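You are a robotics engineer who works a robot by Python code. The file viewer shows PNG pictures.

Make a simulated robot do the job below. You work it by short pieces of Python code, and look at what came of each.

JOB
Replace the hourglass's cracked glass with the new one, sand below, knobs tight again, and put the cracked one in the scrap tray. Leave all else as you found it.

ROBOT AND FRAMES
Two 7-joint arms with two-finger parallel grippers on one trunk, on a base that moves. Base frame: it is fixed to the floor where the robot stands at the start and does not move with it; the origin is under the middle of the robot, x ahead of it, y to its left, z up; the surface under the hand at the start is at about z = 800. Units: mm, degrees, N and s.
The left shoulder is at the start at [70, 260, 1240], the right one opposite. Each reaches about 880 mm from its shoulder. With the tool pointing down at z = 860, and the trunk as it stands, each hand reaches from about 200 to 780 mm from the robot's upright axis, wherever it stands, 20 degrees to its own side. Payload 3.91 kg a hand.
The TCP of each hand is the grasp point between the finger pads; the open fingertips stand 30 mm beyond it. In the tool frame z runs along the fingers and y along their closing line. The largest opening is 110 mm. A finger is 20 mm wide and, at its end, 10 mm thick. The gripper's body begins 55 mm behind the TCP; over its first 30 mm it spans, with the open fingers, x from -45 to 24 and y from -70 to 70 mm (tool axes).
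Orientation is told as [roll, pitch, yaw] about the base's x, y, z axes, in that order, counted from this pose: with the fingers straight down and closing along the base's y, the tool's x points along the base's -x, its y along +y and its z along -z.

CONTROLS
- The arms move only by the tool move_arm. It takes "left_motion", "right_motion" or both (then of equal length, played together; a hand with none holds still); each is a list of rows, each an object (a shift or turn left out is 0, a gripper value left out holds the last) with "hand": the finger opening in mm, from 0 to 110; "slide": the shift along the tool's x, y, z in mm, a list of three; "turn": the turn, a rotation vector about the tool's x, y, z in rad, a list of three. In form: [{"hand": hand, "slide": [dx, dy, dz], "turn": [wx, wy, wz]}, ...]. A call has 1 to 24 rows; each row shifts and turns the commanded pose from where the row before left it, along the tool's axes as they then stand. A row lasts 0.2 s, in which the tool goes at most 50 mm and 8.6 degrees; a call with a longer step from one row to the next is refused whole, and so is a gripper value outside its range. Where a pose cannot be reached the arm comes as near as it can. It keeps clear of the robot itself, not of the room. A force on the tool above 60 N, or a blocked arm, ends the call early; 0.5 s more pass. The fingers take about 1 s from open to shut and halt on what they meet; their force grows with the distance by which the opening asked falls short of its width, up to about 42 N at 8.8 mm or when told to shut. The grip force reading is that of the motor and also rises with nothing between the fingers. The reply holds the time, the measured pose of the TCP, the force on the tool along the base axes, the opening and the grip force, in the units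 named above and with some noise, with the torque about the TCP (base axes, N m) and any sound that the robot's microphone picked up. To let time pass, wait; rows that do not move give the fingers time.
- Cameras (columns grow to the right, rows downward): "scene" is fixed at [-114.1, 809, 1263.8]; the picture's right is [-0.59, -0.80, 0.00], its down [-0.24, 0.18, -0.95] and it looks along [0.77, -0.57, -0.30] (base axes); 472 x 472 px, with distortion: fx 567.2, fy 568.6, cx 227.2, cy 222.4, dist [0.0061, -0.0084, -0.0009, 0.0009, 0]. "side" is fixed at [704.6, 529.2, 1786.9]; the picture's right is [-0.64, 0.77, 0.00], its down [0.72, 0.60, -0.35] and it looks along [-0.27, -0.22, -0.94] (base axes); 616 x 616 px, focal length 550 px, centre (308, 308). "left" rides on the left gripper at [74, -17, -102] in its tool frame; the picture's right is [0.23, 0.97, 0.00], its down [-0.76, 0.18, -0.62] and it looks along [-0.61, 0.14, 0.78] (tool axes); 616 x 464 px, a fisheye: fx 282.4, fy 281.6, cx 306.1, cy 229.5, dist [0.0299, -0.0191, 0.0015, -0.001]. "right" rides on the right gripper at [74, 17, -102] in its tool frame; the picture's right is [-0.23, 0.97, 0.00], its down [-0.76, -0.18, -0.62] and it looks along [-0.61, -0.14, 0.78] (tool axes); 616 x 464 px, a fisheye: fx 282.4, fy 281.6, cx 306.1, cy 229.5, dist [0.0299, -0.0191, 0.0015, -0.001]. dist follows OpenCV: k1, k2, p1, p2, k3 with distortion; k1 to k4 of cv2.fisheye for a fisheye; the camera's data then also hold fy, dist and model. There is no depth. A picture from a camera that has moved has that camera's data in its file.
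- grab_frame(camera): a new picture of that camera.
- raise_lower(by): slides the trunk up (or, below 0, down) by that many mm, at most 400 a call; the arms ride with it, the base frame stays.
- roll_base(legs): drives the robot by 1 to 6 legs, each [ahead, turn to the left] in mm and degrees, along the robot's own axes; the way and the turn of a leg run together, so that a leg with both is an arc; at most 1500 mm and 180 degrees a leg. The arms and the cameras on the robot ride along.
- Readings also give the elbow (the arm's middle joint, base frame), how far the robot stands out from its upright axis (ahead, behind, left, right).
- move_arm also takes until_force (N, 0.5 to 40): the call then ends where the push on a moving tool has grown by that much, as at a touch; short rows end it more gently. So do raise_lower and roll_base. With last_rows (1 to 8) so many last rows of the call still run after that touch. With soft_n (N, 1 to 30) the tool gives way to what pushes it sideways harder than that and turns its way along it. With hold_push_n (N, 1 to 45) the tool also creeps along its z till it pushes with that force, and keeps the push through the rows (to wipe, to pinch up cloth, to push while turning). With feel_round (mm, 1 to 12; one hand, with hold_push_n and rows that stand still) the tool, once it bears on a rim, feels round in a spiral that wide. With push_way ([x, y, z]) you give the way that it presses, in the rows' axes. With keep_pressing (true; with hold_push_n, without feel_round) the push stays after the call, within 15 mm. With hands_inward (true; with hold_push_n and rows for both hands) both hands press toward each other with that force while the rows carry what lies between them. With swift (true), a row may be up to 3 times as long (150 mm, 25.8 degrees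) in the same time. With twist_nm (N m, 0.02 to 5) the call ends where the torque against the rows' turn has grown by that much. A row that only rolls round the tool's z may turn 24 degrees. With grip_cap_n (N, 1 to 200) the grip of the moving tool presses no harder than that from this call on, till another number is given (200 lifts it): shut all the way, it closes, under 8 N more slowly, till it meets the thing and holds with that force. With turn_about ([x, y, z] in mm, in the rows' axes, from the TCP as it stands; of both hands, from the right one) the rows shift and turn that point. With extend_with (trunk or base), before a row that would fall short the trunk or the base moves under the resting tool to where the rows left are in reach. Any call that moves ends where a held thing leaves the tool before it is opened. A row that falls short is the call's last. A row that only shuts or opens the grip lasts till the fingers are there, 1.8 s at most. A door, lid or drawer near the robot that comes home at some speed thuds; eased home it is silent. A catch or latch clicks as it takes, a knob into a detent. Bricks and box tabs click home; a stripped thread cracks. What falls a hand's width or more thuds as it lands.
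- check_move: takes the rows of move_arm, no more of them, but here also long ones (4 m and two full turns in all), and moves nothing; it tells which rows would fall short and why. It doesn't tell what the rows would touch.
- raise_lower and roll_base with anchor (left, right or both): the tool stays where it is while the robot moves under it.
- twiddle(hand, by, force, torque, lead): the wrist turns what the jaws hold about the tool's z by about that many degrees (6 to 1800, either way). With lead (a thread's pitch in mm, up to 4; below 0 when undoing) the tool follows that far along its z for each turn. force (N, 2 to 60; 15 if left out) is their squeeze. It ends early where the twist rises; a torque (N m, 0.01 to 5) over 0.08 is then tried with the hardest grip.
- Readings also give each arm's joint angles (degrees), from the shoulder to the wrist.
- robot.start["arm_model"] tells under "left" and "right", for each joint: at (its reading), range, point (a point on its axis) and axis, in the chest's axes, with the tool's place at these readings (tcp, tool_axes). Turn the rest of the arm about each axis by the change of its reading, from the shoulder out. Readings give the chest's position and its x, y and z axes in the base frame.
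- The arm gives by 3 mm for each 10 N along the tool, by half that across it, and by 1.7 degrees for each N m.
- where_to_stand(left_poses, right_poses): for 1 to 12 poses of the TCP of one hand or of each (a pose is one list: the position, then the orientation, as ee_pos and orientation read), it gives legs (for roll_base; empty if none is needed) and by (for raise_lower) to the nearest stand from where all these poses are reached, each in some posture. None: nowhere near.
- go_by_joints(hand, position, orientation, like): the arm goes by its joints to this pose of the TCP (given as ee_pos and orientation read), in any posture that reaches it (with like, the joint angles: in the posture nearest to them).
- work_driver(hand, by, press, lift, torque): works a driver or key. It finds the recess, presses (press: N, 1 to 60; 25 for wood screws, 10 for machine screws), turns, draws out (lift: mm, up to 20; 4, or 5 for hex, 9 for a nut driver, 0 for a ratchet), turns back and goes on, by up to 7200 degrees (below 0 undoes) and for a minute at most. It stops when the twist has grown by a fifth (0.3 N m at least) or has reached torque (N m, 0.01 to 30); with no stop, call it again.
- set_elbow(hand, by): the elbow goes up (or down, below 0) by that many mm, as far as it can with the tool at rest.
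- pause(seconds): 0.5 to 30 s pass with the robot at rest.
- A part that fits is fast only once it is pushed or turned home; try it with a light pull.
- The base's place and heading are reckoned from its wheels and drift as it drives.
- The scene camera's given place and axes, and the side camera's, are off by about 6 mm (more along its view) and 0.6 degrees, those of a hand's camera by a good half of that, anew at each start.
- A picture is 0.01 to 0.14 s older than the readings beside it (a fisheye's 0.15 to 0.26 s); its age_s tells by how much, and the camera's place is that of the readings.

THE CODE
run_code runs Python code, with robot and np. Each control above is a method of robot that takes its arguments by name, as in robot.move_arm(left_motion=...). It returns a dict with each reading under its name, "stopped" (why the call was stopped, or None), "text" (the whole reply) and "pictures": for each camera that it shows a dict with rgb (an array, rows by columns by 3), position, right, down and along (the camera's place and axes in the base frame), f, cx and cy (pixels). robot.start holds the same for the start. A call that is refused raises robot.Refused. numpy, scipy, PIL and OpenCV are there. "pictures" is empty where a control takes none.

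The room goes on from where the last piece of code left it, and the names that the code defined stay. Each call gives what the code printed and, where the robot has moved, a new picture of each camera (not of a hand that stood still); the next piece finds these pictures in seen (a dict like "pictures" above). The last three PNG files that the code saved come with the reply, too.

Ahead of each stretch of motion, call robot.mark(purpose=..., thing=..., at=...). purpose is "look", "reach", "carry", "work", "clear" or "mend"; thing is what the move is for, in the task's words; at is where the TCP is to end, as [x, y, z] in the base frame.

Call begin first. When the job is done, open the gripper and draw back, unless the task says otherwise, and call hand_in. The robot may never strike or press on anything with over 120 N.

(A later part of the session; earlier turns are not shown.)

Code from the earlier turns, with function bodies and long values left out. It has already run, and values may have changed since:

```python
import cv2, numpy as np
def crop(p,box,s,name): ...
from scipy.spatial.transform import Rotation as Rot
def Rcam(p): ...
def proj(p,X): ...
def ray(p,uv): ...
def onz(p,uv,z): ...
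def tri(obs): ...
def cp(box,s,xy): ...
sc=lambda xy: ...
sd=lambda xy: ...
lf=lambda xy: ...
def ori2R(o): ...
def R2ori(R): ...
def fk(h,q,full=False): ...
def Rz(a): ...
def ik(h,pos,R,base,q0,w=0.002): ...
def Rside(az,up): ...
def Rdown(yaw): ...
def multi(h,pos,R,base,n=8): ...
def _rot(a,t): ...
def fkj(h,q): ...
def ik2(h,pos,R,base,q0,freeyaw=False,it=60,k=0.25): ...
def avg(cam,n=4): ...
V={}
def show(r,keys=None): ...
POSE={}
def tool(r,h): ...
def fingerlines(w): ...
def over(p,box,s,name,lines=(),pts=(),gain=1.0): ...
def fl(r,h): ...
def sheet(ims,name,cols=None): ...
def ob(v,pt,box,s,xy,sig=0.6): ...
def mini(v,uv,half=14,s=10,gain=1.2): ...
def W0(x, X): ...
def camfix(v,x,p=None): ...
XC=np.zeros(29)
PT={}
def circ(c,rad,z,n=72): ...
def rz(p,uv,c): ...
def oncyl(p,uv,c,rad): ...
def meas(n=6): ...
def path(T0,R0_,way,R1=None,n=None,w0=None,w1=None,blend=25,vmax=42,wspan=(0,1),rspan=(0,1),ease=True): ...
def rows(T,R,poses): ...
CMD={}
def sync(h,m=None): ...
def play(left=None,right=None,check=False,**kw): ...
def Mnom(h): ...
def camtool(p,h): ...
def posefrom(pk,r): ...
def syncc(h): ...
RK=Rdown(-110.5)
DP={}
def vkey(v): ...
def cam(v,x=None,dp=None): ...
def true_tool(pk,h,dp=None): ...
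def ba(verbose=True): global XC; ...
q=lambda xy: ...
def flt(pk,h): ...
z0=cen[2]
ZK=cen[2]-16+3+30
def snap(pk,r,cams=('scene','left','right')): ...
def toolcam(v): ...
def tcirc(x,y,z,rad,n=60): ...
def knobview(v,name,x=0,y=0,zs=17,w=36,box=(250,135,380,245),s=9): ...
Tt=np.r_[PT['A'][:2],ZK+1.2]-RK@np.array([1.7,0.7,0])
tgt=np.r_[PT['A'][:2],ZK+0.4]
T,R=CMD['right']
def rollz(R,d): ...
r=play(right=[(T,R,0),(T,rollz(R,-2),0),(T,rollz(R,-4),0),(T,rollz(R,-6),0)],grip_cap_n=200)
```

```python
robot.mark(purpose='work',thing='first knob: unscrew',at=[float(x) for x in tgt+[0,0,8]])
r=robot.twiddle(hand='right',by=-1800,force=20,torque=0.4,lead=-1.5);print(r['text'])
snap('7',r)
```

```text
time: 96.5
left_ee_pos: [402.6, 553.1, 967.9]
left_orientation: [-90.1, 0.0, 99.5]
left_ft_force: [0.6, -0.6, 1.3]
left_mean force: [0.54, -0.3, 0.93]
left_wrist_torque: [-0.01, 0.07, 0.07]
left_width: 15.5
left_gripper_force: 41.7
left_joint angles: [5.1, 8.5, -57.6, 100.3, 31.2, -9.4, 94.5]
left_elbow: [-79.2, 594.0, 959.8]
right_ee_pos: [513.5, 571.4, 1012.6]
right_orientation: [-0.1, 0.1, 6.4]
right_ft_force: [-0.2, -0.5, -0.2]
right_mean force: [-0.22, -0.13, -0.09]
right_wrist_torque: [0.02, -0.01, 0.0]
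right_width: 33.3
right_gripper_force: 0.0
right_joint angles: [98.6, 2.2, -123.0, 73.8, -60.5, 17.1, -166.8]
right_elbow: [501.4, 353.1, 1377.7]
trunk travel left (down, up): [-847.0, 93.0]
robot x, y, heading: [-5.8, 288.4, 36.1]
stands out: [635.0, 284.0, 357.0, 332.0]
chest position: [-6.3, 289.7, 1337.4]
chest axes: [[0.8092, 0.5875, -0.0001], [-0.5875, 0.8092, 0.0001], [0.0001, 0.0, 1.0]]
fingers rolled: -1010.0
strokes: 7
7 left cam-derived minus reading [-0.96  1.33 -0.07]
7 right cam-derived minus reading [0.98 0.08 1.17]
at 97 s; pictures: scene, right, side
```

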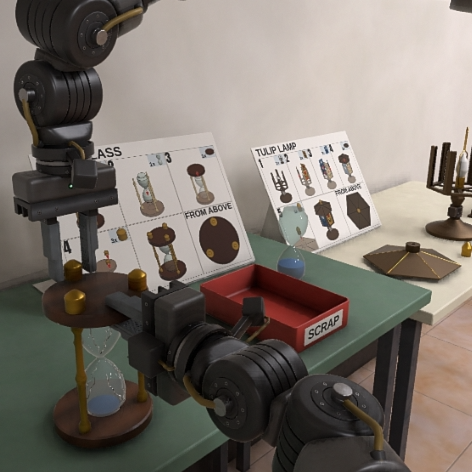

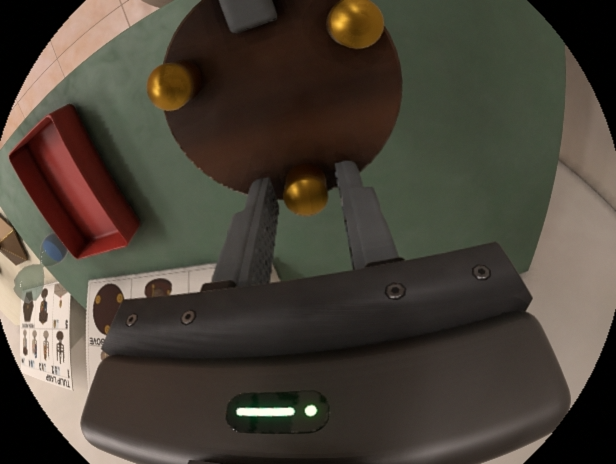

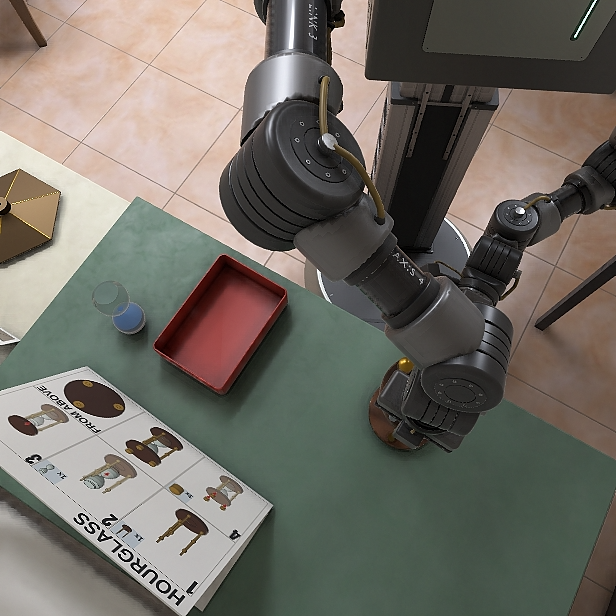

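```python
print(r['stopped'])
DP[('7','left')]=true_tool('4','left')[0]*0
DP[('7','left')]=np.r_[true_tool('4','left')[0]+[0.2,0,0.3]-POSE['7']['left_ee_pos'],0,0,0]
kl=[circ(PT[k],11,z) for k in 'ABC' for z in (z0-16,z0)]
over(cam('left7'),(230,65,330,175),9,'a.png',kl,gain=1.3)
sheet([over(cam('scene0'),(50,245,110,320),10,None,kl,gain=1.3),over(cam('scene7'),(50,245,110,320),10,None,kl,gain=1.3)],'b.png')
knobview('right7','c.png',zs=17.3,w=r['right_width']);
```

```text
None
at 97 s; pictures: a.png, b.png, c.png
```

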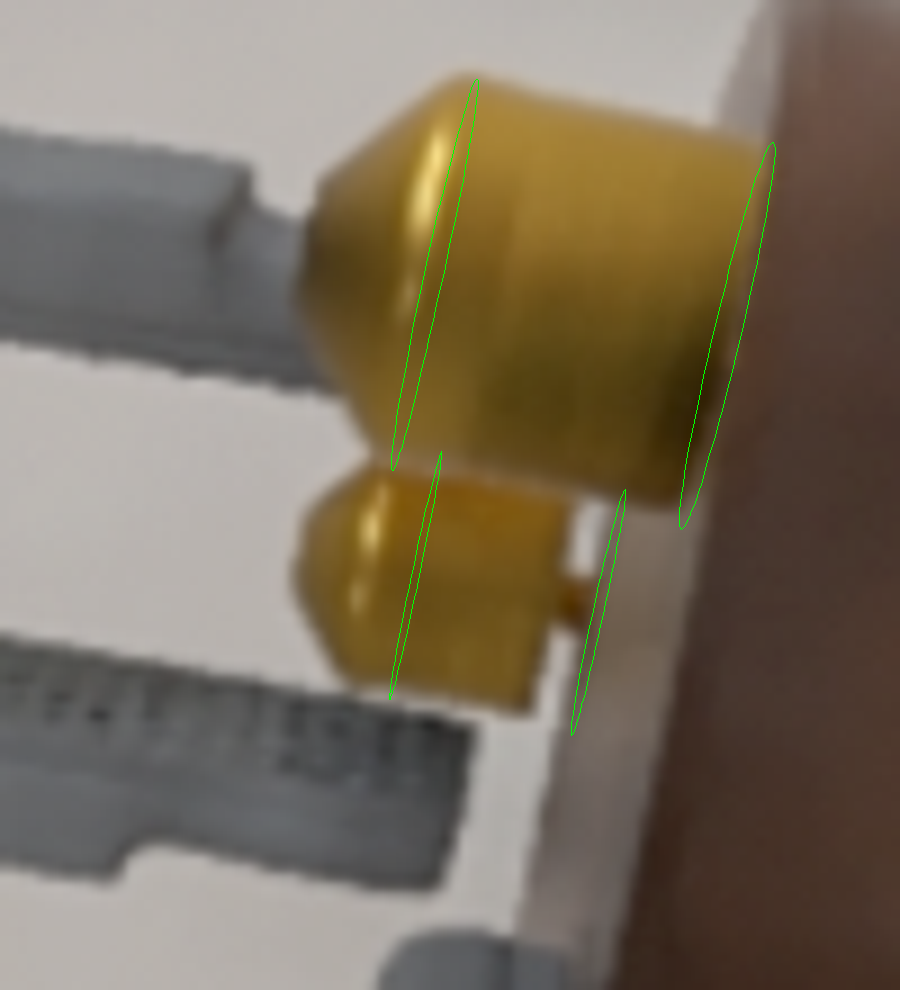

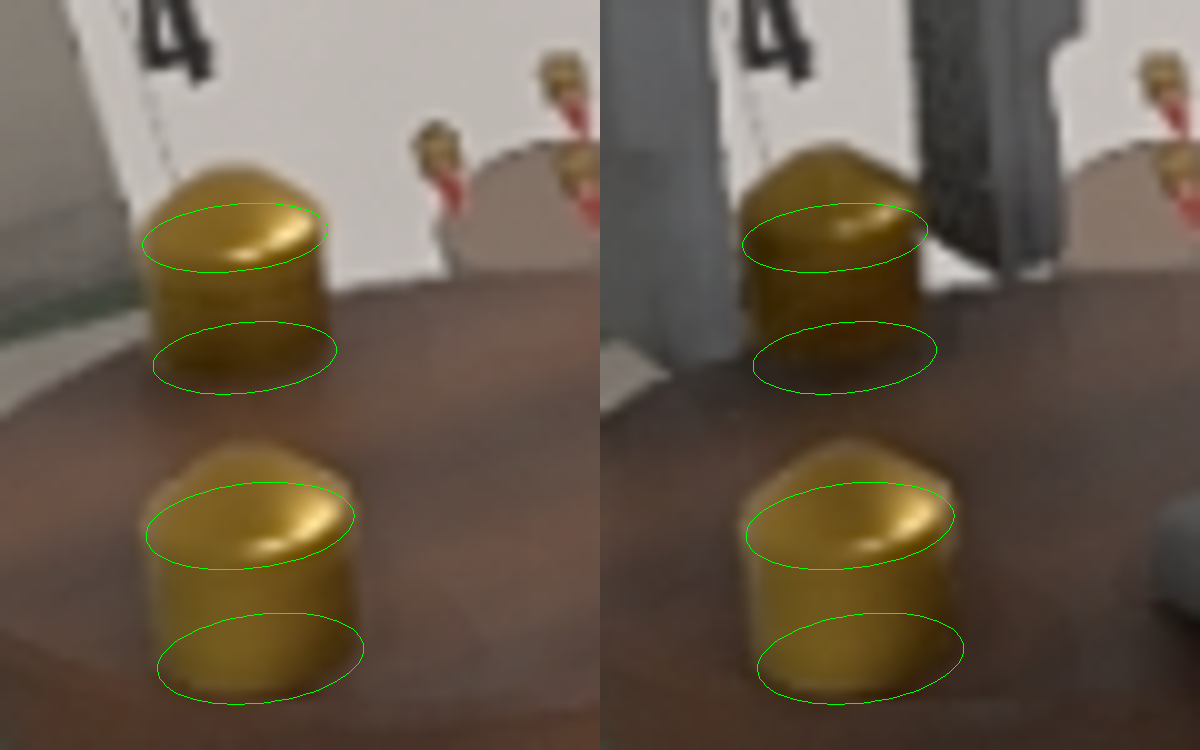

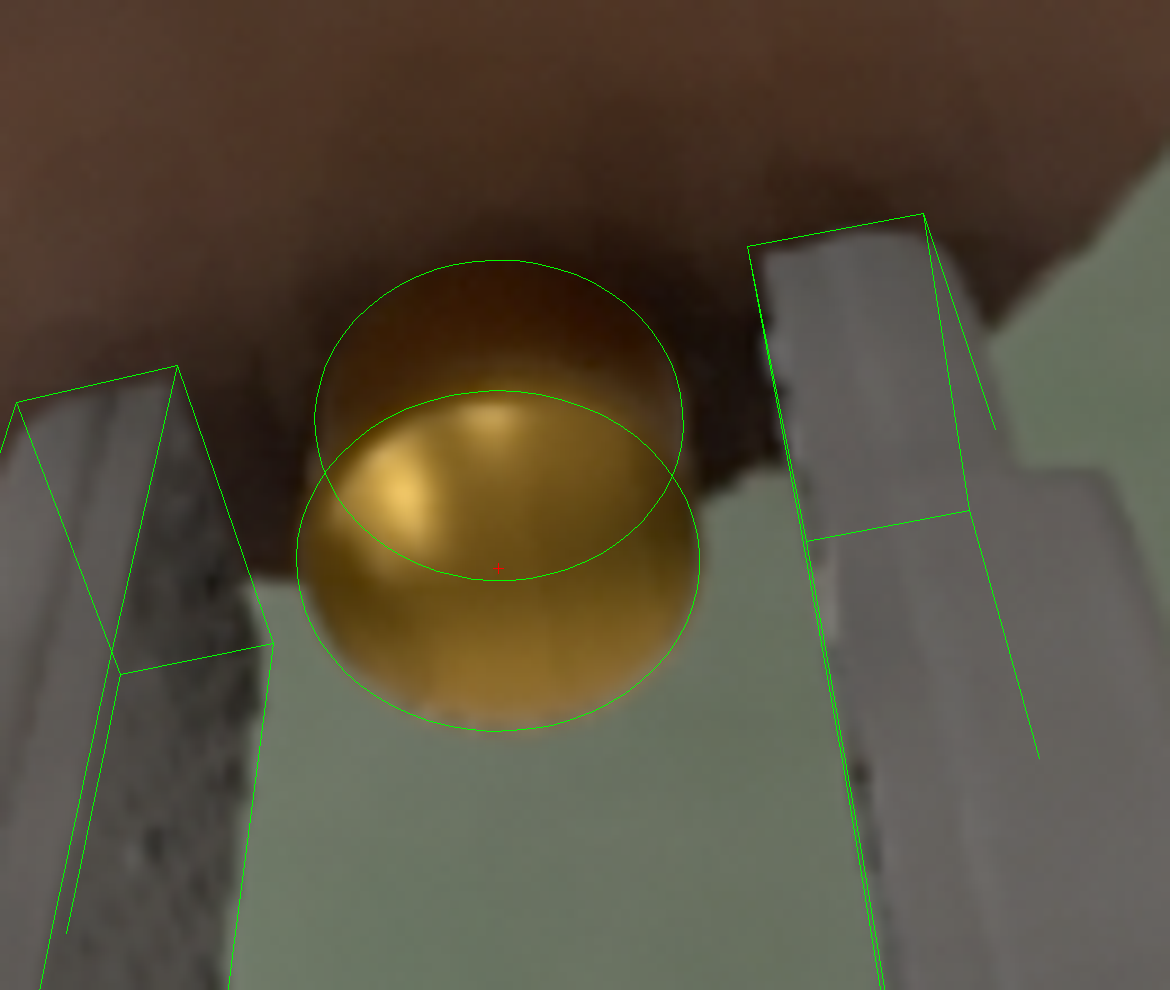

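```python
robot.mark(purpose='work',thing='first knob: unscrew',at=[float(x) for x in tgt+[0,0,8]])
r=robot.twiddle(hand='right',by=-1800,force=20,torque=0.4,lead=-1.0);print(r['text'])
snap('8',r)
def leftfix(pk): DP[(pk,'left')]=np.r_[true_tool('4','left')[0]+[0.2,0,0.3]-POSE[pk]['left_ee_pos'],0,0,0]
leftfix('8');over(cam('left8'),(210,65,330,175),9,'a.png',kl,gain=1.3);
```

```text
time: 132.0
left_ee_pos: [402.7, 553.1, 967.9]
left_orientation: [-90.1, 0.0, 99.6]
left_ft_force: [0.7, 0.2, 0.8]
left_mean force: [0.69, -0.16, 0.95]
left_wrist_torque: [0.03, 0.06, 0.05]
left_width: 15.5
left_gripper_force: 41.3
left_joint angles: [5.1, 8.5, -57.6, 100.3, 31.3, -9.4, 94.5]
left_elbow: [-79.2, 594.0, 959.8]
right_ee_pos: [513.5, 571.2, 1012.8]
right_orientation: [-0.3, -0.5, -126.1]
right_ft_force: [0.8, 0.8, 0.1]
right_mean force: [-0.18, -0.03, -0.07]
right_wrist_torque: [0.01, -0.01, -0.02]
right_width: 34.1
right_gripper_force: 0.1
right_joint angles: [87.7, 5.3, -98.8, 66.5, -80.9, 1.9, -46.4]
right_elbow: [509.3, 337.4, 1318.4]
trunk travel left (down, up): [-847.0, 93.0]
robot x, y, heading: [-5.8, 288.4, 36.1]
stands out: [688.0, 284.0, 357.0, 338.0]
chest position: [-6.2, 289.7, 1337.4]
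chest axes: [[0.8092, 0.5875, -0.0001], [-0.5875, 0.8092, 0.0001], [0.0002, 0.0, 1.0]]
fingers rolled: -209.0
strokes: 4
stopped: it turns too hard, or the strokes slip, at about 0.30 N m
8 left cam-derived minus reading [-1.03  1.39 -0.08]
8 right cam-derived minus reading [ 1.15 -1.09  0.77]
at 132 s; pictures: scene, right, side, a.png
```

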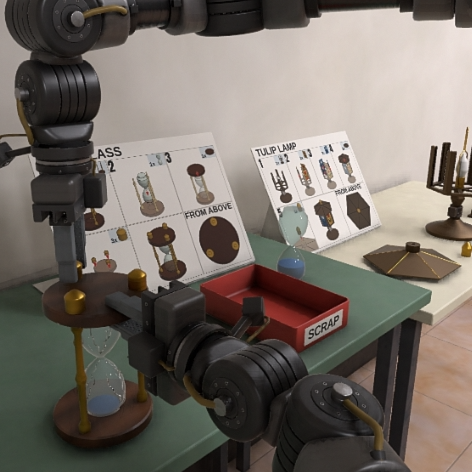

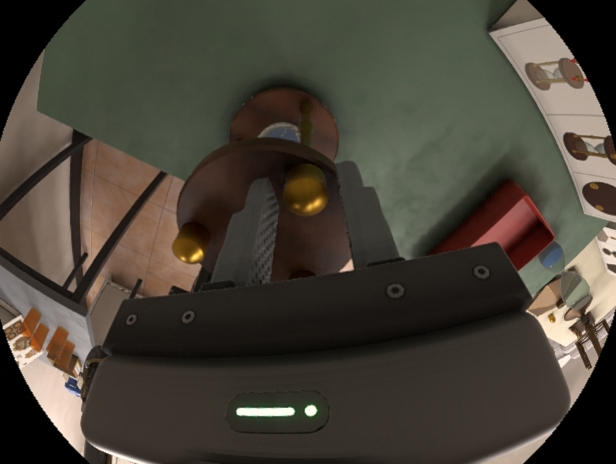

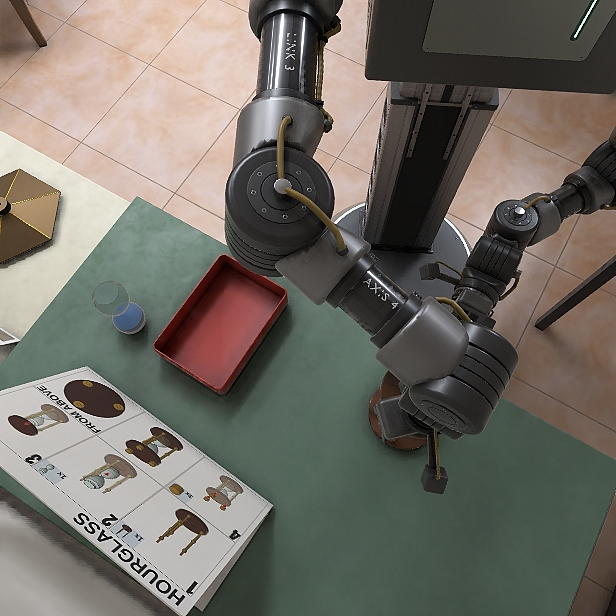

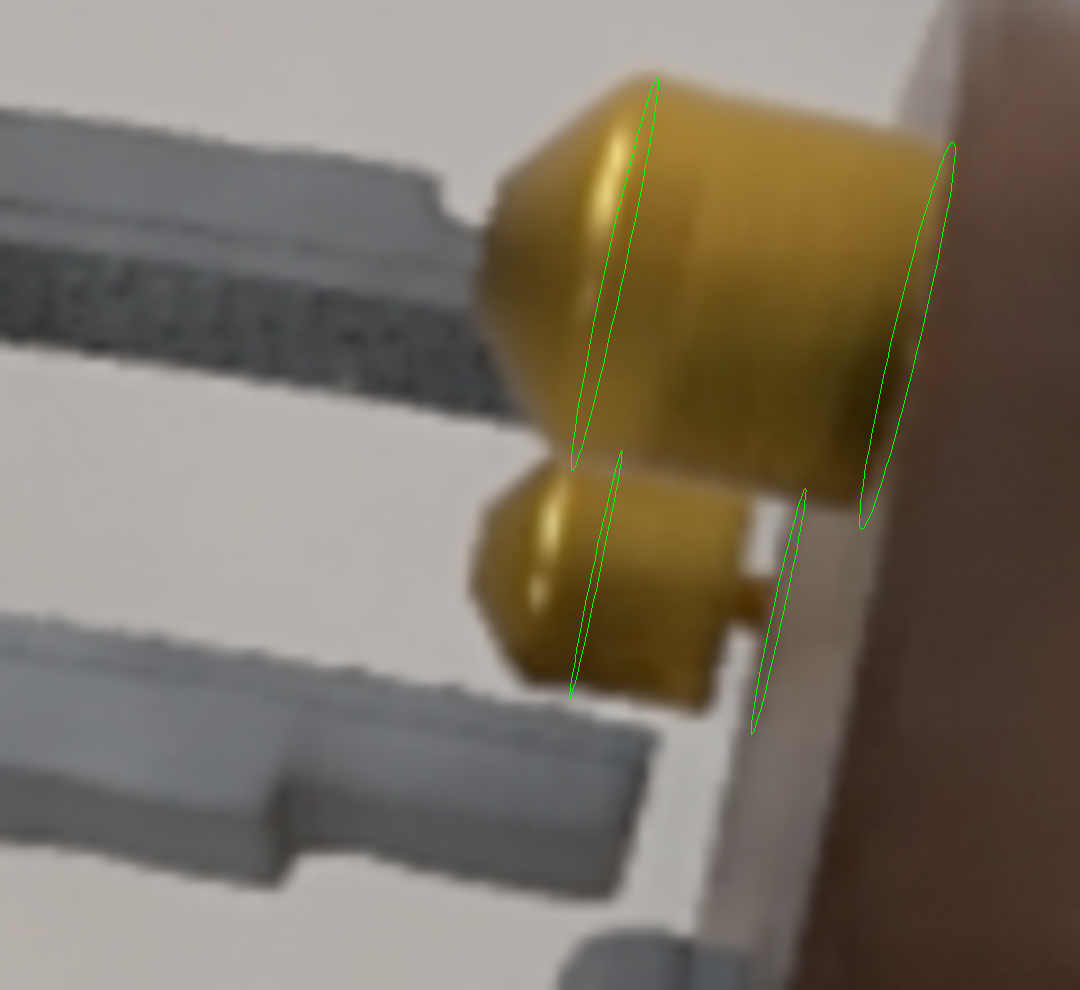

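```python
sync('right',r);T,R=CMD['right']
robot.mark(purpose='work',thing='first knob: lift off',at=[float(x) for x in T+[0,0,12]])
r=play(right=[(T,R,0)],grip_cap_n=20);show(r,['right_ft_force','right_wrist_torque','right_width','right_gripper_force','left_ft_force'])
r=play(right=[(T+[0,0,d],R,0) for d in (1,2,4,6,9,12)],until_force=3.5);print(r['text'])
snap('9',r);leftfix('9');over(cam('left9'),(210,65,330,175),9,'a.png',kl,gain=1.3);
```

```text
right_ft_force [0.4, 0.9, -0.6]
right_wrist_torque [0.0, -0.01, 0.01]
right_width 21.3
right_gripper_force 19.6
left_ft_force [0.0, 0.0, 0.4]
time: 134.7
left_ee_pos: [402.7, 553.1, 967.9]
left_orientation: [-90.1, 0.0, 99.5]
left_ft_force: [1.6, 0.5, 0.3]
left_wrist_torque: [-0.05, 0.05, -0.02]
left_width: 15.5
left_gripper_force: 42.1
left_joint angles: [5.1, 8.5, -57.6, 100.5, 31.2, -9.7, 94.4]
left_elbow: [-80.8, 597.2, 964.5]
right_ee_pos: [514.2, 570.5, 1015.0]
right_orientation: [-0.3, -0.5, -126.1]
right_ft_force: [0.7, -0.2, 0.5]
right_wrist_torque: [0.02, -0.01, 0.0]
right_width: 21.3
right_gripper_force: 19.0
right_joint angles: [88.9, 5.2, -101.2, 67.3, -79.3, 3.9, -45.4]
right_elbow: [513.1, 339.7, 1323.7]
right joints allow a turn about the tool's z of: [220.0, -150.0]
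trunk travel left (down, up): [-847.0, 93.0]
robot x, y, heading: [-5.9, 288.3, 36.1]
stands out: [688.0, 284.0, 357.0, 339.0]
chest position: [-5.9, 289.7, 1336.1]
chest axes: [[0.8093, 0.5875, -0.0001], [-0.5875, 0.8093, 0.0], [0.0001, 0.0, 1.0]]
stopped in row 3 (right hand): the force on the tool changed by as much as was asked; the commanded pose now lies on the row's line, as far along as the tool got
9 left cam-derived minus reading [-1.    1.37 -0.09]
9 right cam-derived minus reading [ 0.29 -0.53 -1.02]
at 135 s; pictures: scene, right, side, a.png
```

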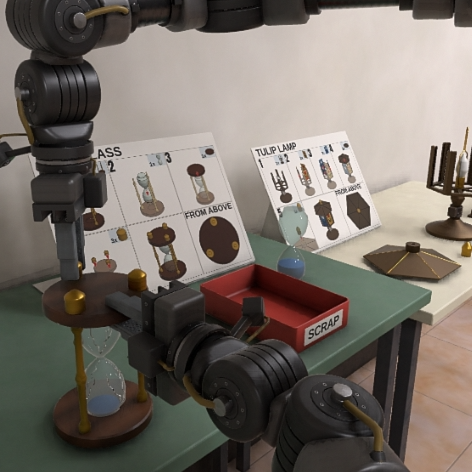

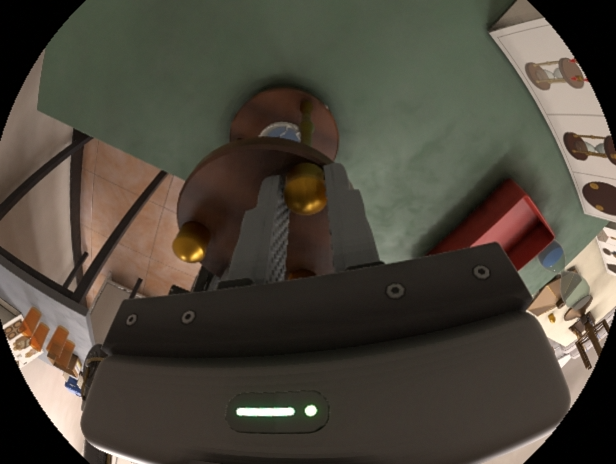

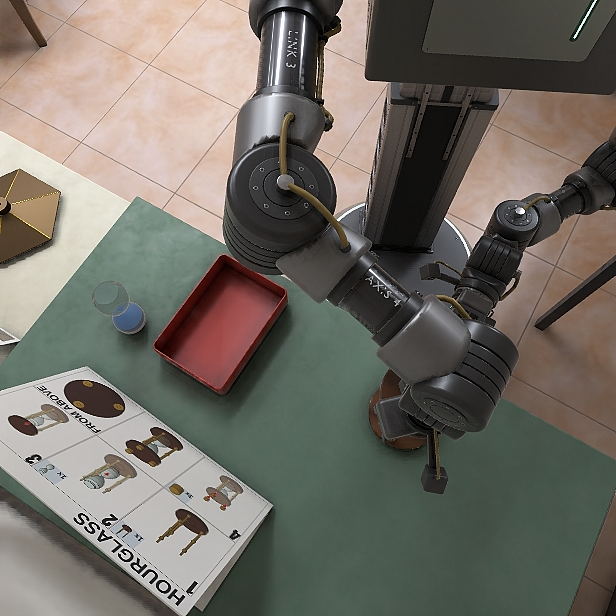

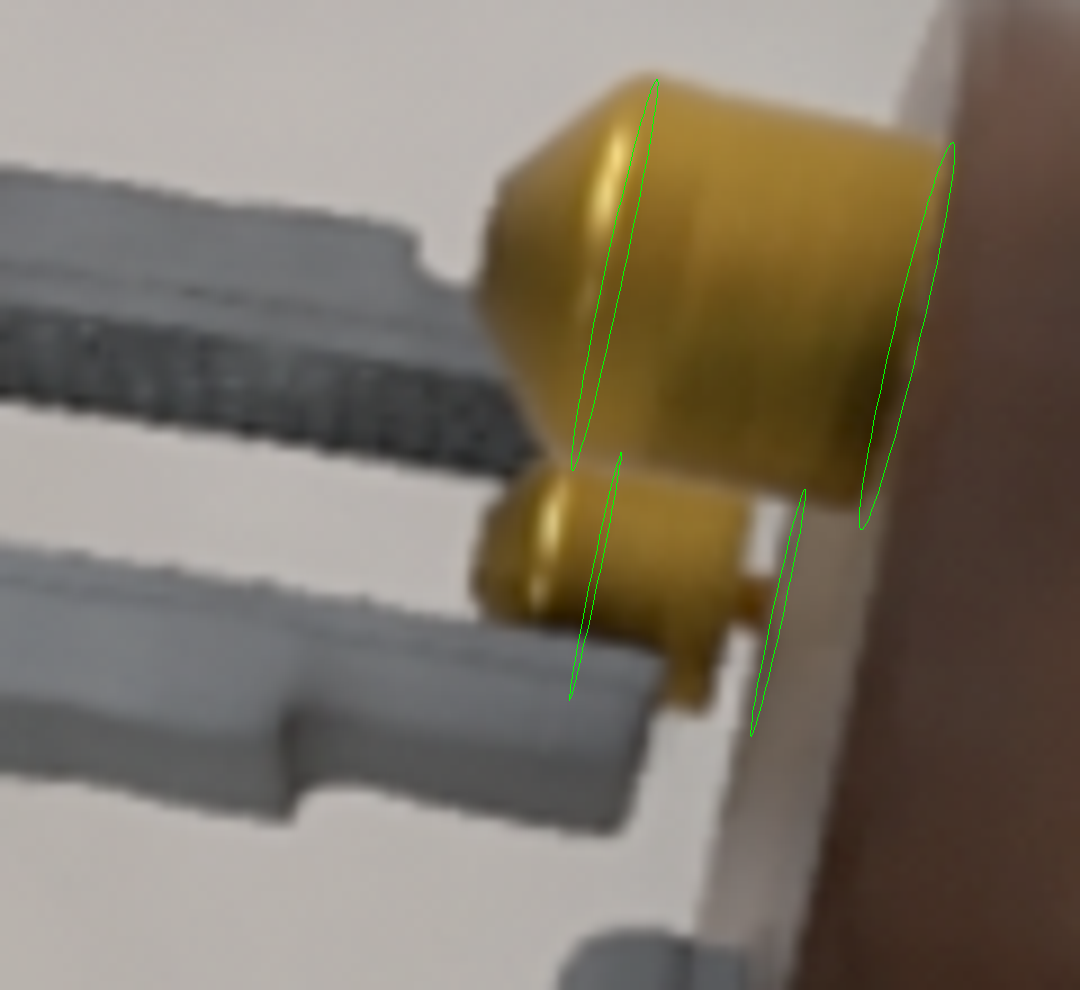

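```python
sync('right',r);T,R=CMD['right']
robot.mark(purpose='work',thing='first knob: unscrew',at=[float(x) for x in T+[0,0,1]])
r=play(right=[(T+[0,0,0.5+a/360*1.0],rollz(R,-a),0) for a in (4,10,18,26,34,42,50,58,66,74,82,90)],twist_nm=0.12);print(r['text'])
snap('10',r);leftfix('10');over(cam('left10'),(210,65,330,175),9,'a.png',kl,gain=1.3);
```

```text
time: 135.5
left_ee_pos: [402.7, 553.1, 967.8]
left_orientation: [-90.1, 0.0, 99.4]
left_ft_force: [0.8, -0.9, 1.6]
left_wrist_torque: [-0.04, 0.1, 0.12]
left_width: 15.5
left_gripper_force: 41.7
left_joint angles: [5.1, 8.5, -57.6, 100.5, 31.1, -9.6, 94.5]
left_elbow: [-80.8, 597.2, 964.5]
right_ee_pos: [514.5, 570.8, 1015.0]
right_orientation: [-0.5, -0.5, -123.3]
right_ft_force: [1.6, 0.6, -0.9]
right_wrist_torque: [-0.02, 0.07, 0.02]
right_width: 21.1
right_gripper_force: 19.0
right_joint angles: [89.1, 5.1, -101.7, 67.3, -79.0, 4.3, -48.1]
right_elbow: [511.0, 339.4, 1323.9]
right joints allow a turn about the tool's z of: [220.0, -150.0]
trunk travel left (down, up): [-846.0, 94.0]
robot x, y, heading: [-5.8, 288.4, 36.1]
stands out: [687.0, 284.0, 357.0, 339.0]
chest position: [-5.9, 289.6, 1336.2]
chest axes: [[0.8092, 0.5875, -0.0001], [-0.5875, 0.8092, 0.0001], [0.0001, 0.0, 1.0]]
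stopped in row 3 (right hand): the torque grew by the amount asked; the commanded pose is now the measured one
10 left cam-derived minus reading [-1.01  1.38  0.04]
10 right cam-derived minus reading [-0.07 -0.15 -2.2 ]
at 136 s; pictures: scene, side, a.png
```

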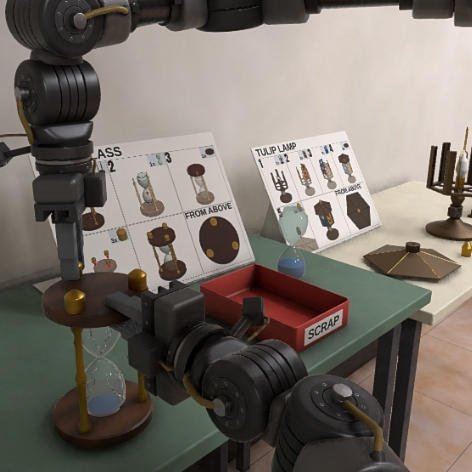

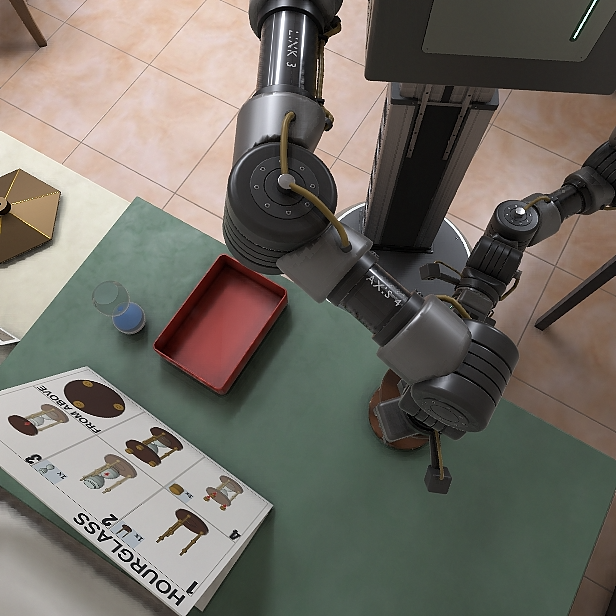

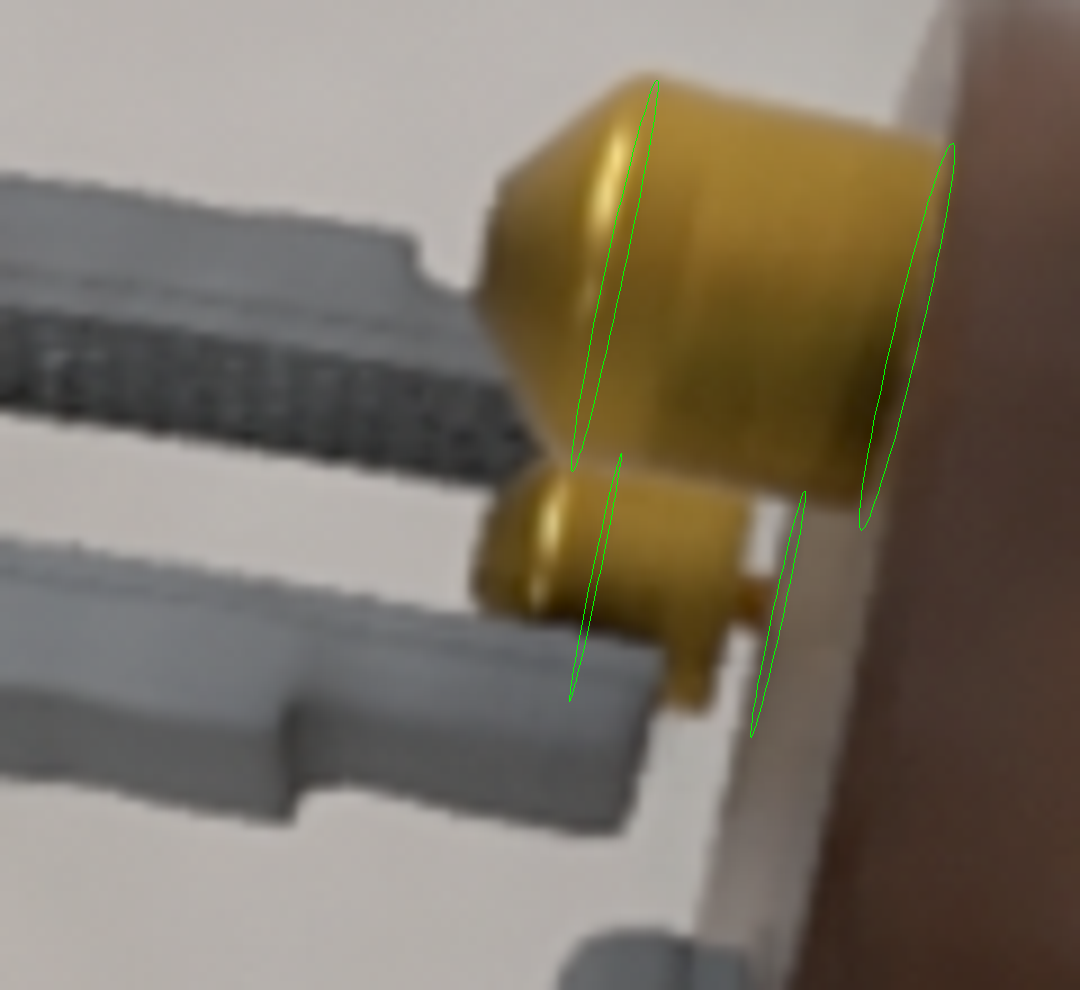

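```python
sync('right',r);T,R=CMD['right']
robot.mark(purpose='work',thing='first knob: lift off',at=[float(x) for x in T+[0,0,3]])
r=play(right=[(T+[0,0,d],R,0) for d in (1,2,2.5,2.5,2.5,2.5)]);print(r['text'])
snap('11',r);leftfix('11');over(cam('left11'),(210,65,330,175),9,'a.png',kl,gain=1.3);
```

```text
time: 136.9
left_ee_pos: [402.1, 552.9, 967.4]
left_orientation: [-90.1, 0.0, 99.5]
left_ft_force: [1.9, 2.0, 0.8]
left_mean force: [1.35, 0.54, 1.1]
left_wrist_torque: [-0.01, 0.05, -0.06]
left_width: 15.5
left_gripper_force: 41.8
left_joint angles: [5.2, 8.5, -57.5, 100.9, 31.2, -10.0, 94.3]
left_elbow: [-80.0, 595.6, 957.4]
right_ee_pos: [514.9, 571.2, 1017.4]
right_orientation: [-0.5, -0.6, -123.3]
right_ft_force: [-0.3, -0.4, -0.5]
right_mean force: [-0.1, 0.03, -2.03]
right_wrist_torque: [0.0, 0.01, -0.02]
right_width: 21.1
right_gripper_force: 19.3
right_joint angles: [92.1, 4.7, -106.8, 69.2, -75.3, 8.4, -45.7]
right_elbow: [511.4, 339.8, 1336.1]
right joints allow a turn about the tool's z of: [220.0, -150.0]
trunk travel left (down, up): [-846.0, 94.0]
robot x, y, heading: [-5.8, 288.4, 36.1]
stands out: [688.0, 284.0, 358.0, 339.0]
chest position: [-6.7, 289.9, 1333.0]
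chest axes: [[0.8093, 0.5875, -0.0005], [-0.5875, 0.8093, 0.0], [0.0004, 0.0003, 1.0]]
11 left cam-derived minus reading [-0.86  1.58  1.57]
11 right cam-derived minus reading [-0.9   0.29 -1.01]
at 137 s; pictures: scene, side, a.png
```

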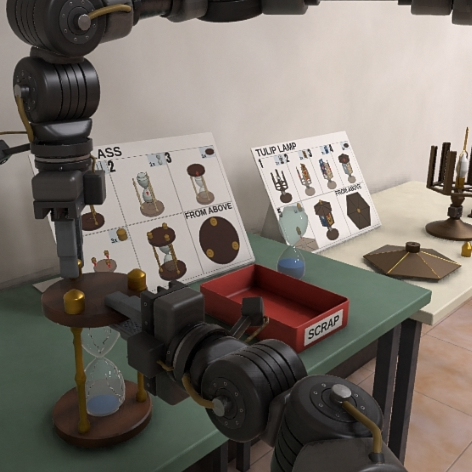

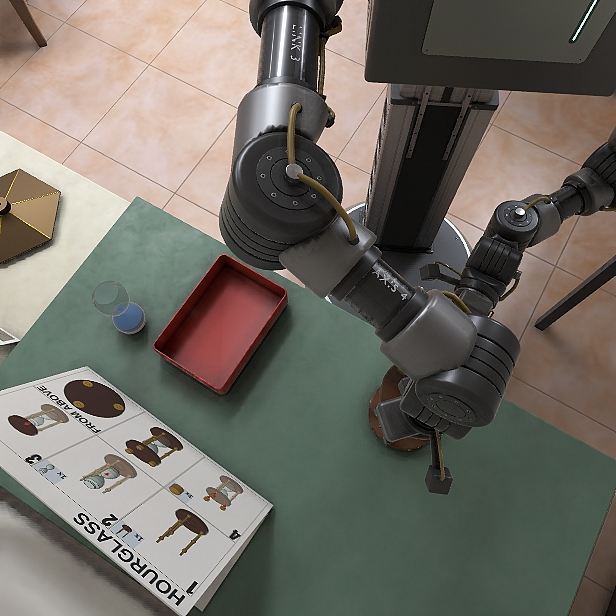

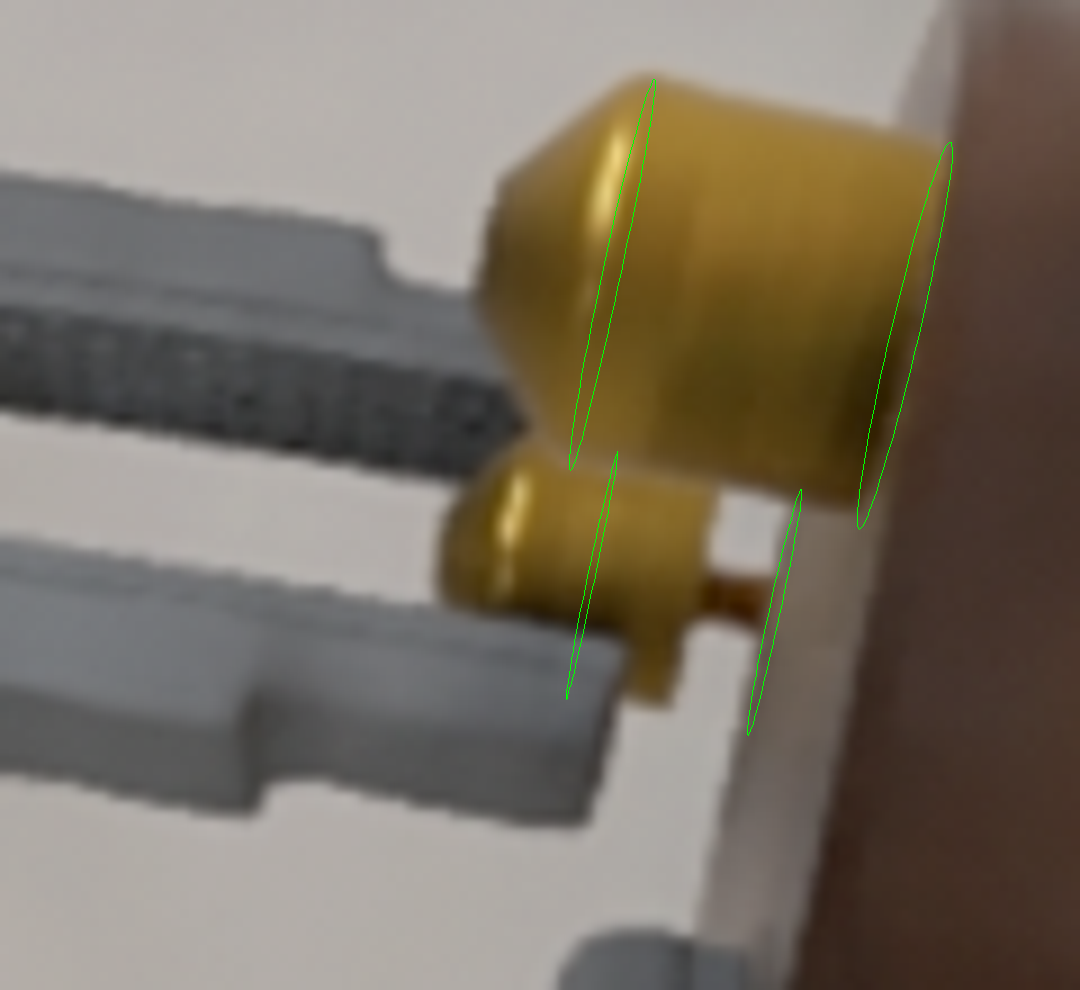

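```python
knobview('right11','a.png',zs=17.3,w=21.1)
OFF={'A':r}
sync('right',r);T,R=CMD['right']
PARK={'A':np.array([595.,412]),'B':np.array([495.,396]),'C':np.array([545.,404])}
p=PARK['A']
pr=path(T,R,[T+[0,0,36],np.r_[p+[-12,25],1040],np.r_[p,960],np.r_[p,848]],RK,blend=[14,60,50],rspan=(0.15,0.7),vmax=36)
print(len(pr),[x[0].round().tolist() for x in pr]);play(right=pr,check=True)
```

```text
14 [[515.0, 571.0, 1026.0], [515.0, 571.0, 1042.0], [524.0, 553.0, 1052.0], [539.0, 524.0, 1049.0], [554.0, 494.0, 1046.0], [569.0, 464.0, 1042.0], [582.0, 438.0, 1026.0], [589.0, 424.0, 997.0], [593.0, 416.0, 965.0], [595.0, 412.0, 932.0], [595.0, 412.0, 898.0], [595.0, 412.0, 873.0], [595.0, 412.0, 856.0], [595.0, 412.0, 848.0]]
every row is in reach
at 137 s; pictures: scene, side, a.png
```

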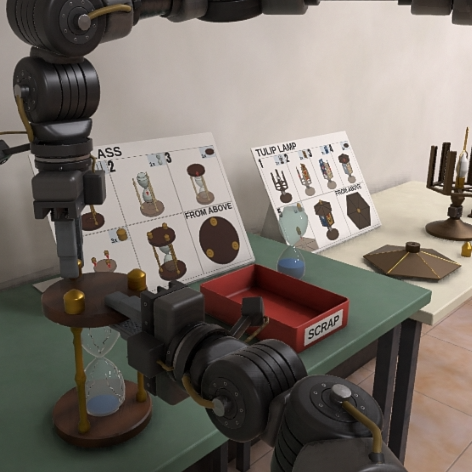

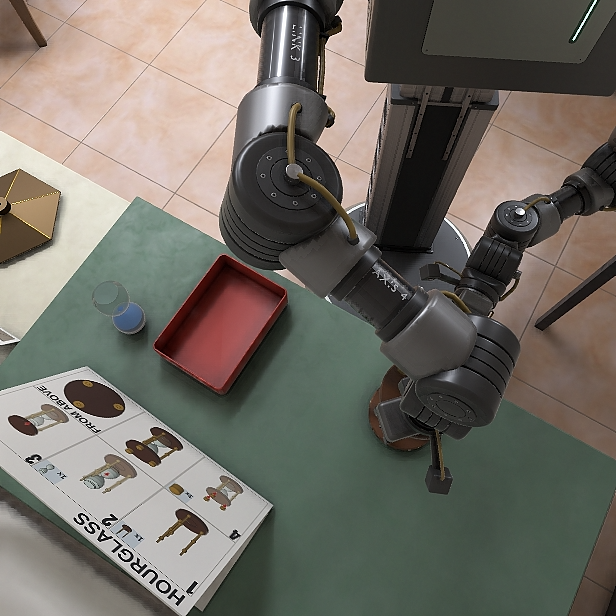

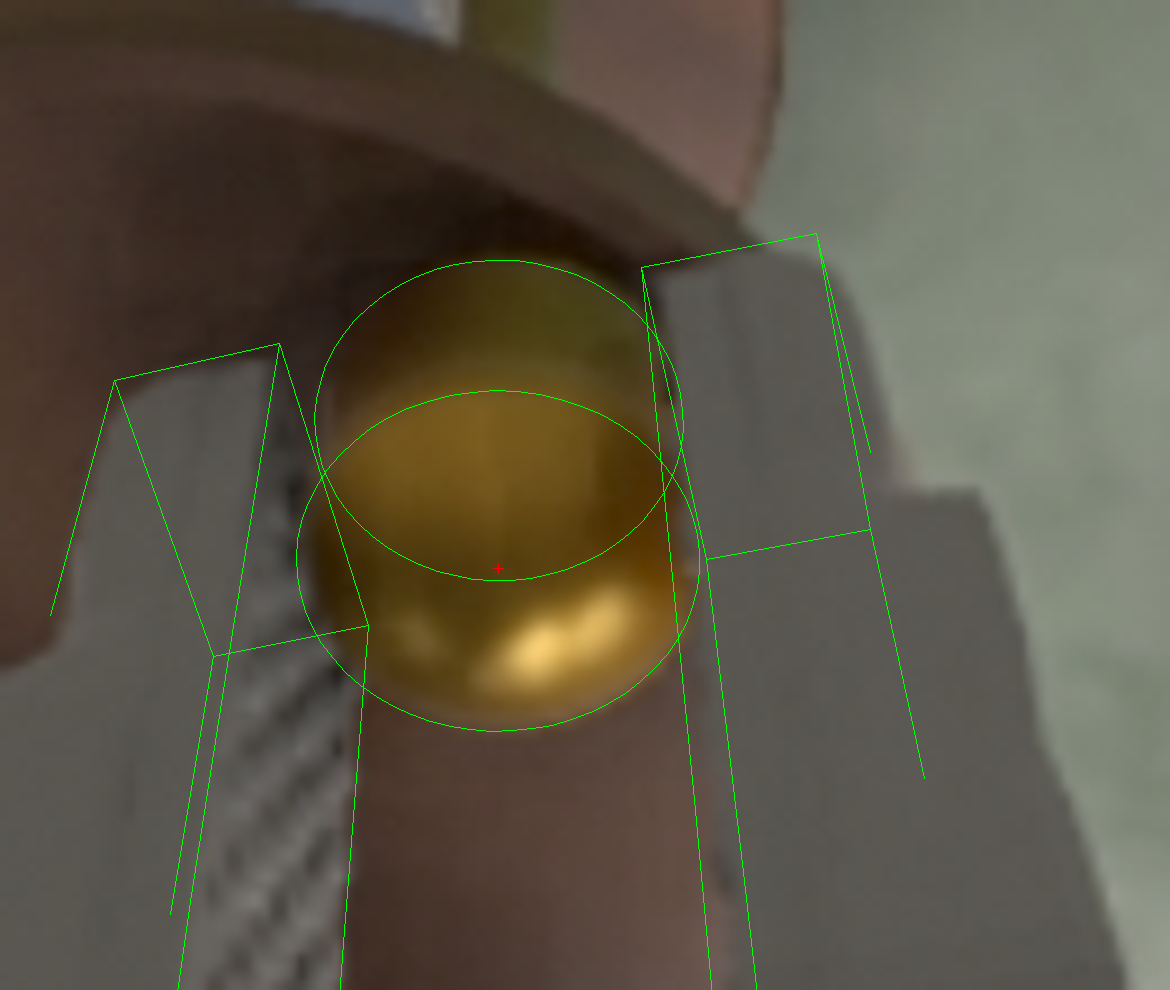

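```python
pr=path(T,R,[T+[0,0,36],np.r_[p+[-12,25],1040],np.r_[p,960],np.r_[p,858]],RK,blend=[14,60,50],rspan=(0.15,0.7),vmax=36)
robot.mark(purpose='carry',thing='first knob',at=[595,412,837])
r=play(right=pr);show(r)
snap('12',r);leftfix('12');over(cam('left12'),(210,65,330,175),9,'a.png',kl,gain=1.3);
```

```text
stopped None
time 140.0
left_ee_pos [401.8, 552.8, 967.4]
left_orientation [-90.2, 0.1, 99.6]
left_ft_force [1.3, 0.7, 0.6]
left_wrist_torque [-0.03, 0.02, 0.03]
left_width 15.5
left_gripper_force 41.6
left_joint angles [5.0, 8.4, -57.6, 99.5, 31.1, -8.6, 94.8]
right_ee_pos [592.4, 410.3, 857.3]
right_orientation [0.1, -0.3, -110.5]
right_ft_force [0.3, 0.6, -0.1]
right_wrist_torque [-0.03, 0.02, -0.03]
right_width 21.1
right_gripper_force 19.2
right_joint angles [79.4, 23.5, -120.3, 73.5, -54.5, -0.2, -70.9]
robot x, y, heading [-5.9, 288.3, 36.1]
chest position [-7.5, 290.1, 1342.2]
12 left cam-derived minus reading [-0.85  1.58  1.62]
12 right cam-derived minus reading [ 1.83  0.09 -0.73]
at 140 s; pictures: scene, right, side, a.png
```

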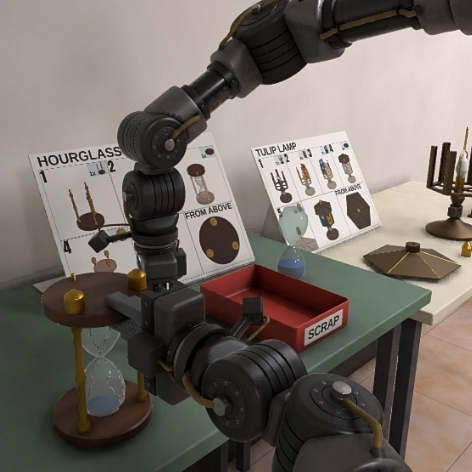

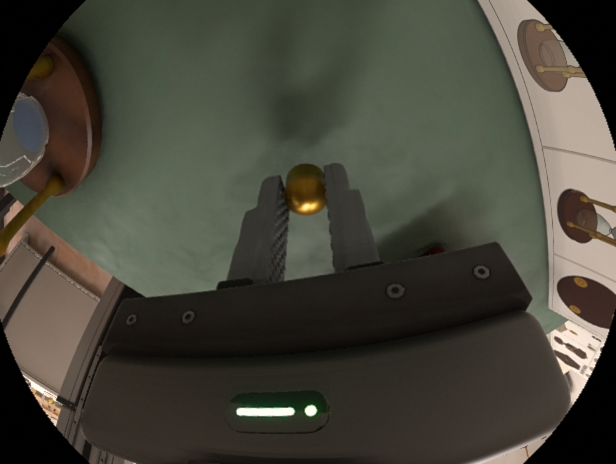

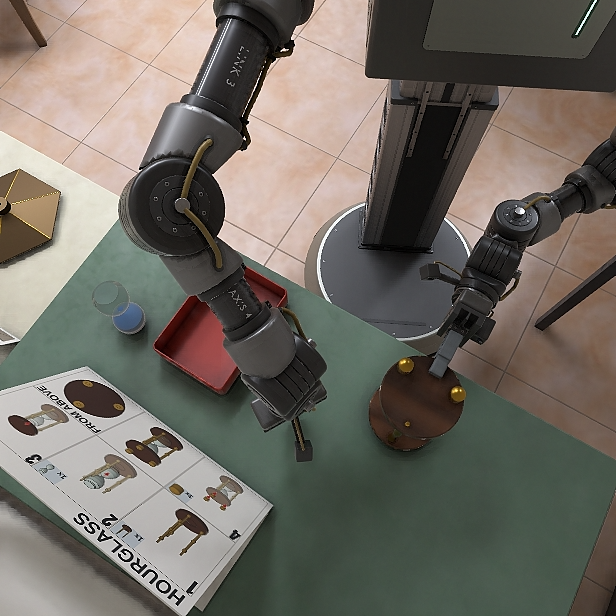

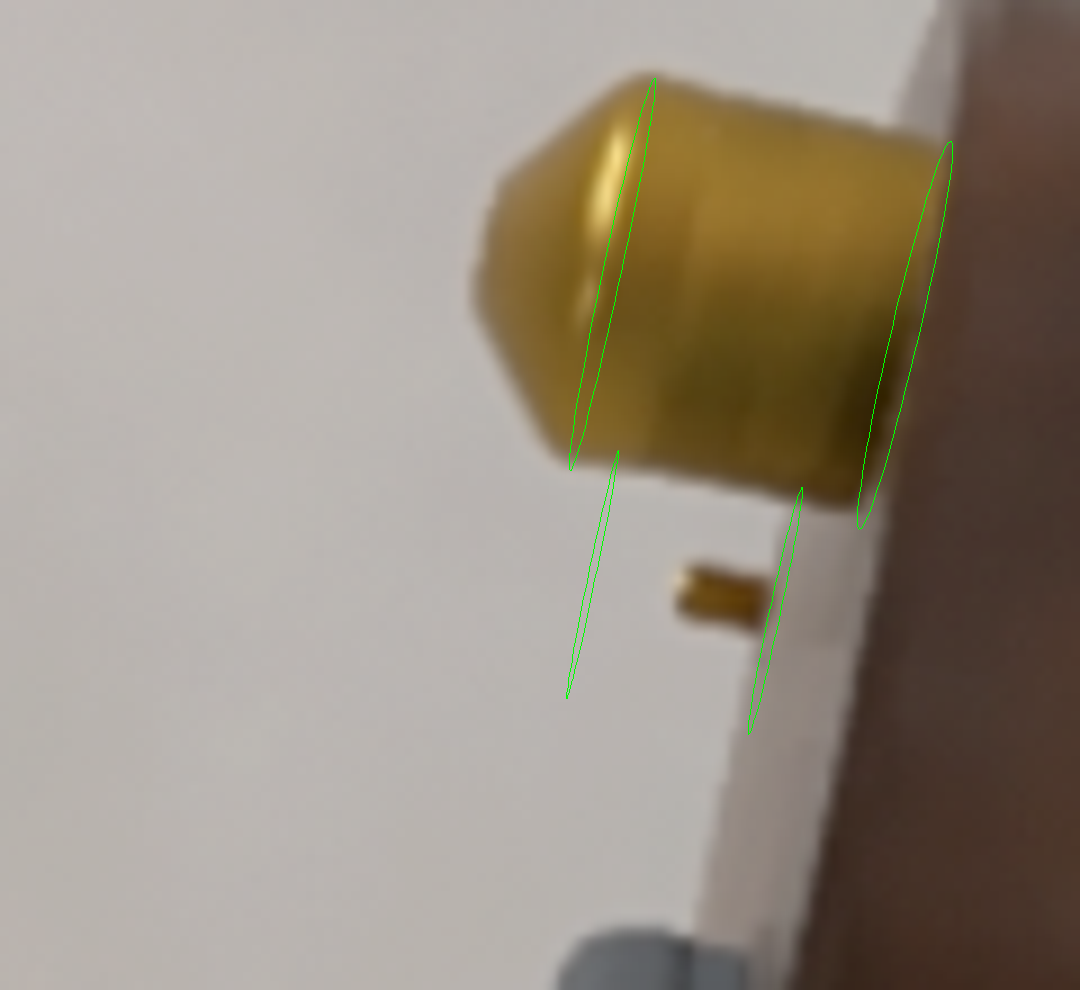

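```python
def down(h,dists,w=None,**kw):
    T,R=CMD[h];return play(**{h:[(T-[0,0,d],R,w) for d in dists]},**kw)
robot.mark(purpose='carry',thing='first knob',at=[595,412,837])
r=down('right',[5,10,14,17,19,21,23,25,27,29],until_force=2.5);print(r['text'])
```

```text
time: 142.2
left_ee_pos: [401.9, 552.8, 967.4]
left_orientation: [-90.1, 0.1, 99.5]
left_ft_force: [0.3, 0.4, 1.2]
left_wrist_torque: [-0.04, 0.06, 0.0]
left_width: 15.5
left_gripper_force: 42.1
left_joint angles: [5.0, 8.4, -57.5, 99.4, 31.1, -8.7, 94.9]
left_elbow: [-78.2, 594.2, 966.2]
right_ee_pos: [595.7, 411.3, 834.6]
right_orientation: [0.0, -0.3, -110.5]
right_ft_force: [-1.0, -0.6, 0.4]
right_wrist_torque: [-0.02, 0.02, -0.03]
right_width: 21.1
right_gripper_force: 18.5
right_joint angles: [76.8, 22.0, -120.8, 69.3, -52.6, 0.3, -72.7]
right_elbow: [553.1, 233.5, 1247.1]
right joints allow a turn about the tool's z of: [270.0, -110.0]
trunk travel left (down, up): [-851.0, 89.0]
robot x, y, heading: [-5.9, 288.3, 36.1]
stands out: [654.0, 284.0, 357.0, 461.0]
chest position: [-7.8, 289.9, 1342.2]
chest axes: [[0.8093, 0.5875, -0.0001], [-0.5875, 0.8093, 0.0001], [0.0001, 0.0, 1.0]]
stopped in row 8 (right hand): the force on the tool changed by as much as was asked; the commanded pose now lies on the row's line, as far along as the tool got
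at 142 s; pictures: scene, right, side
```

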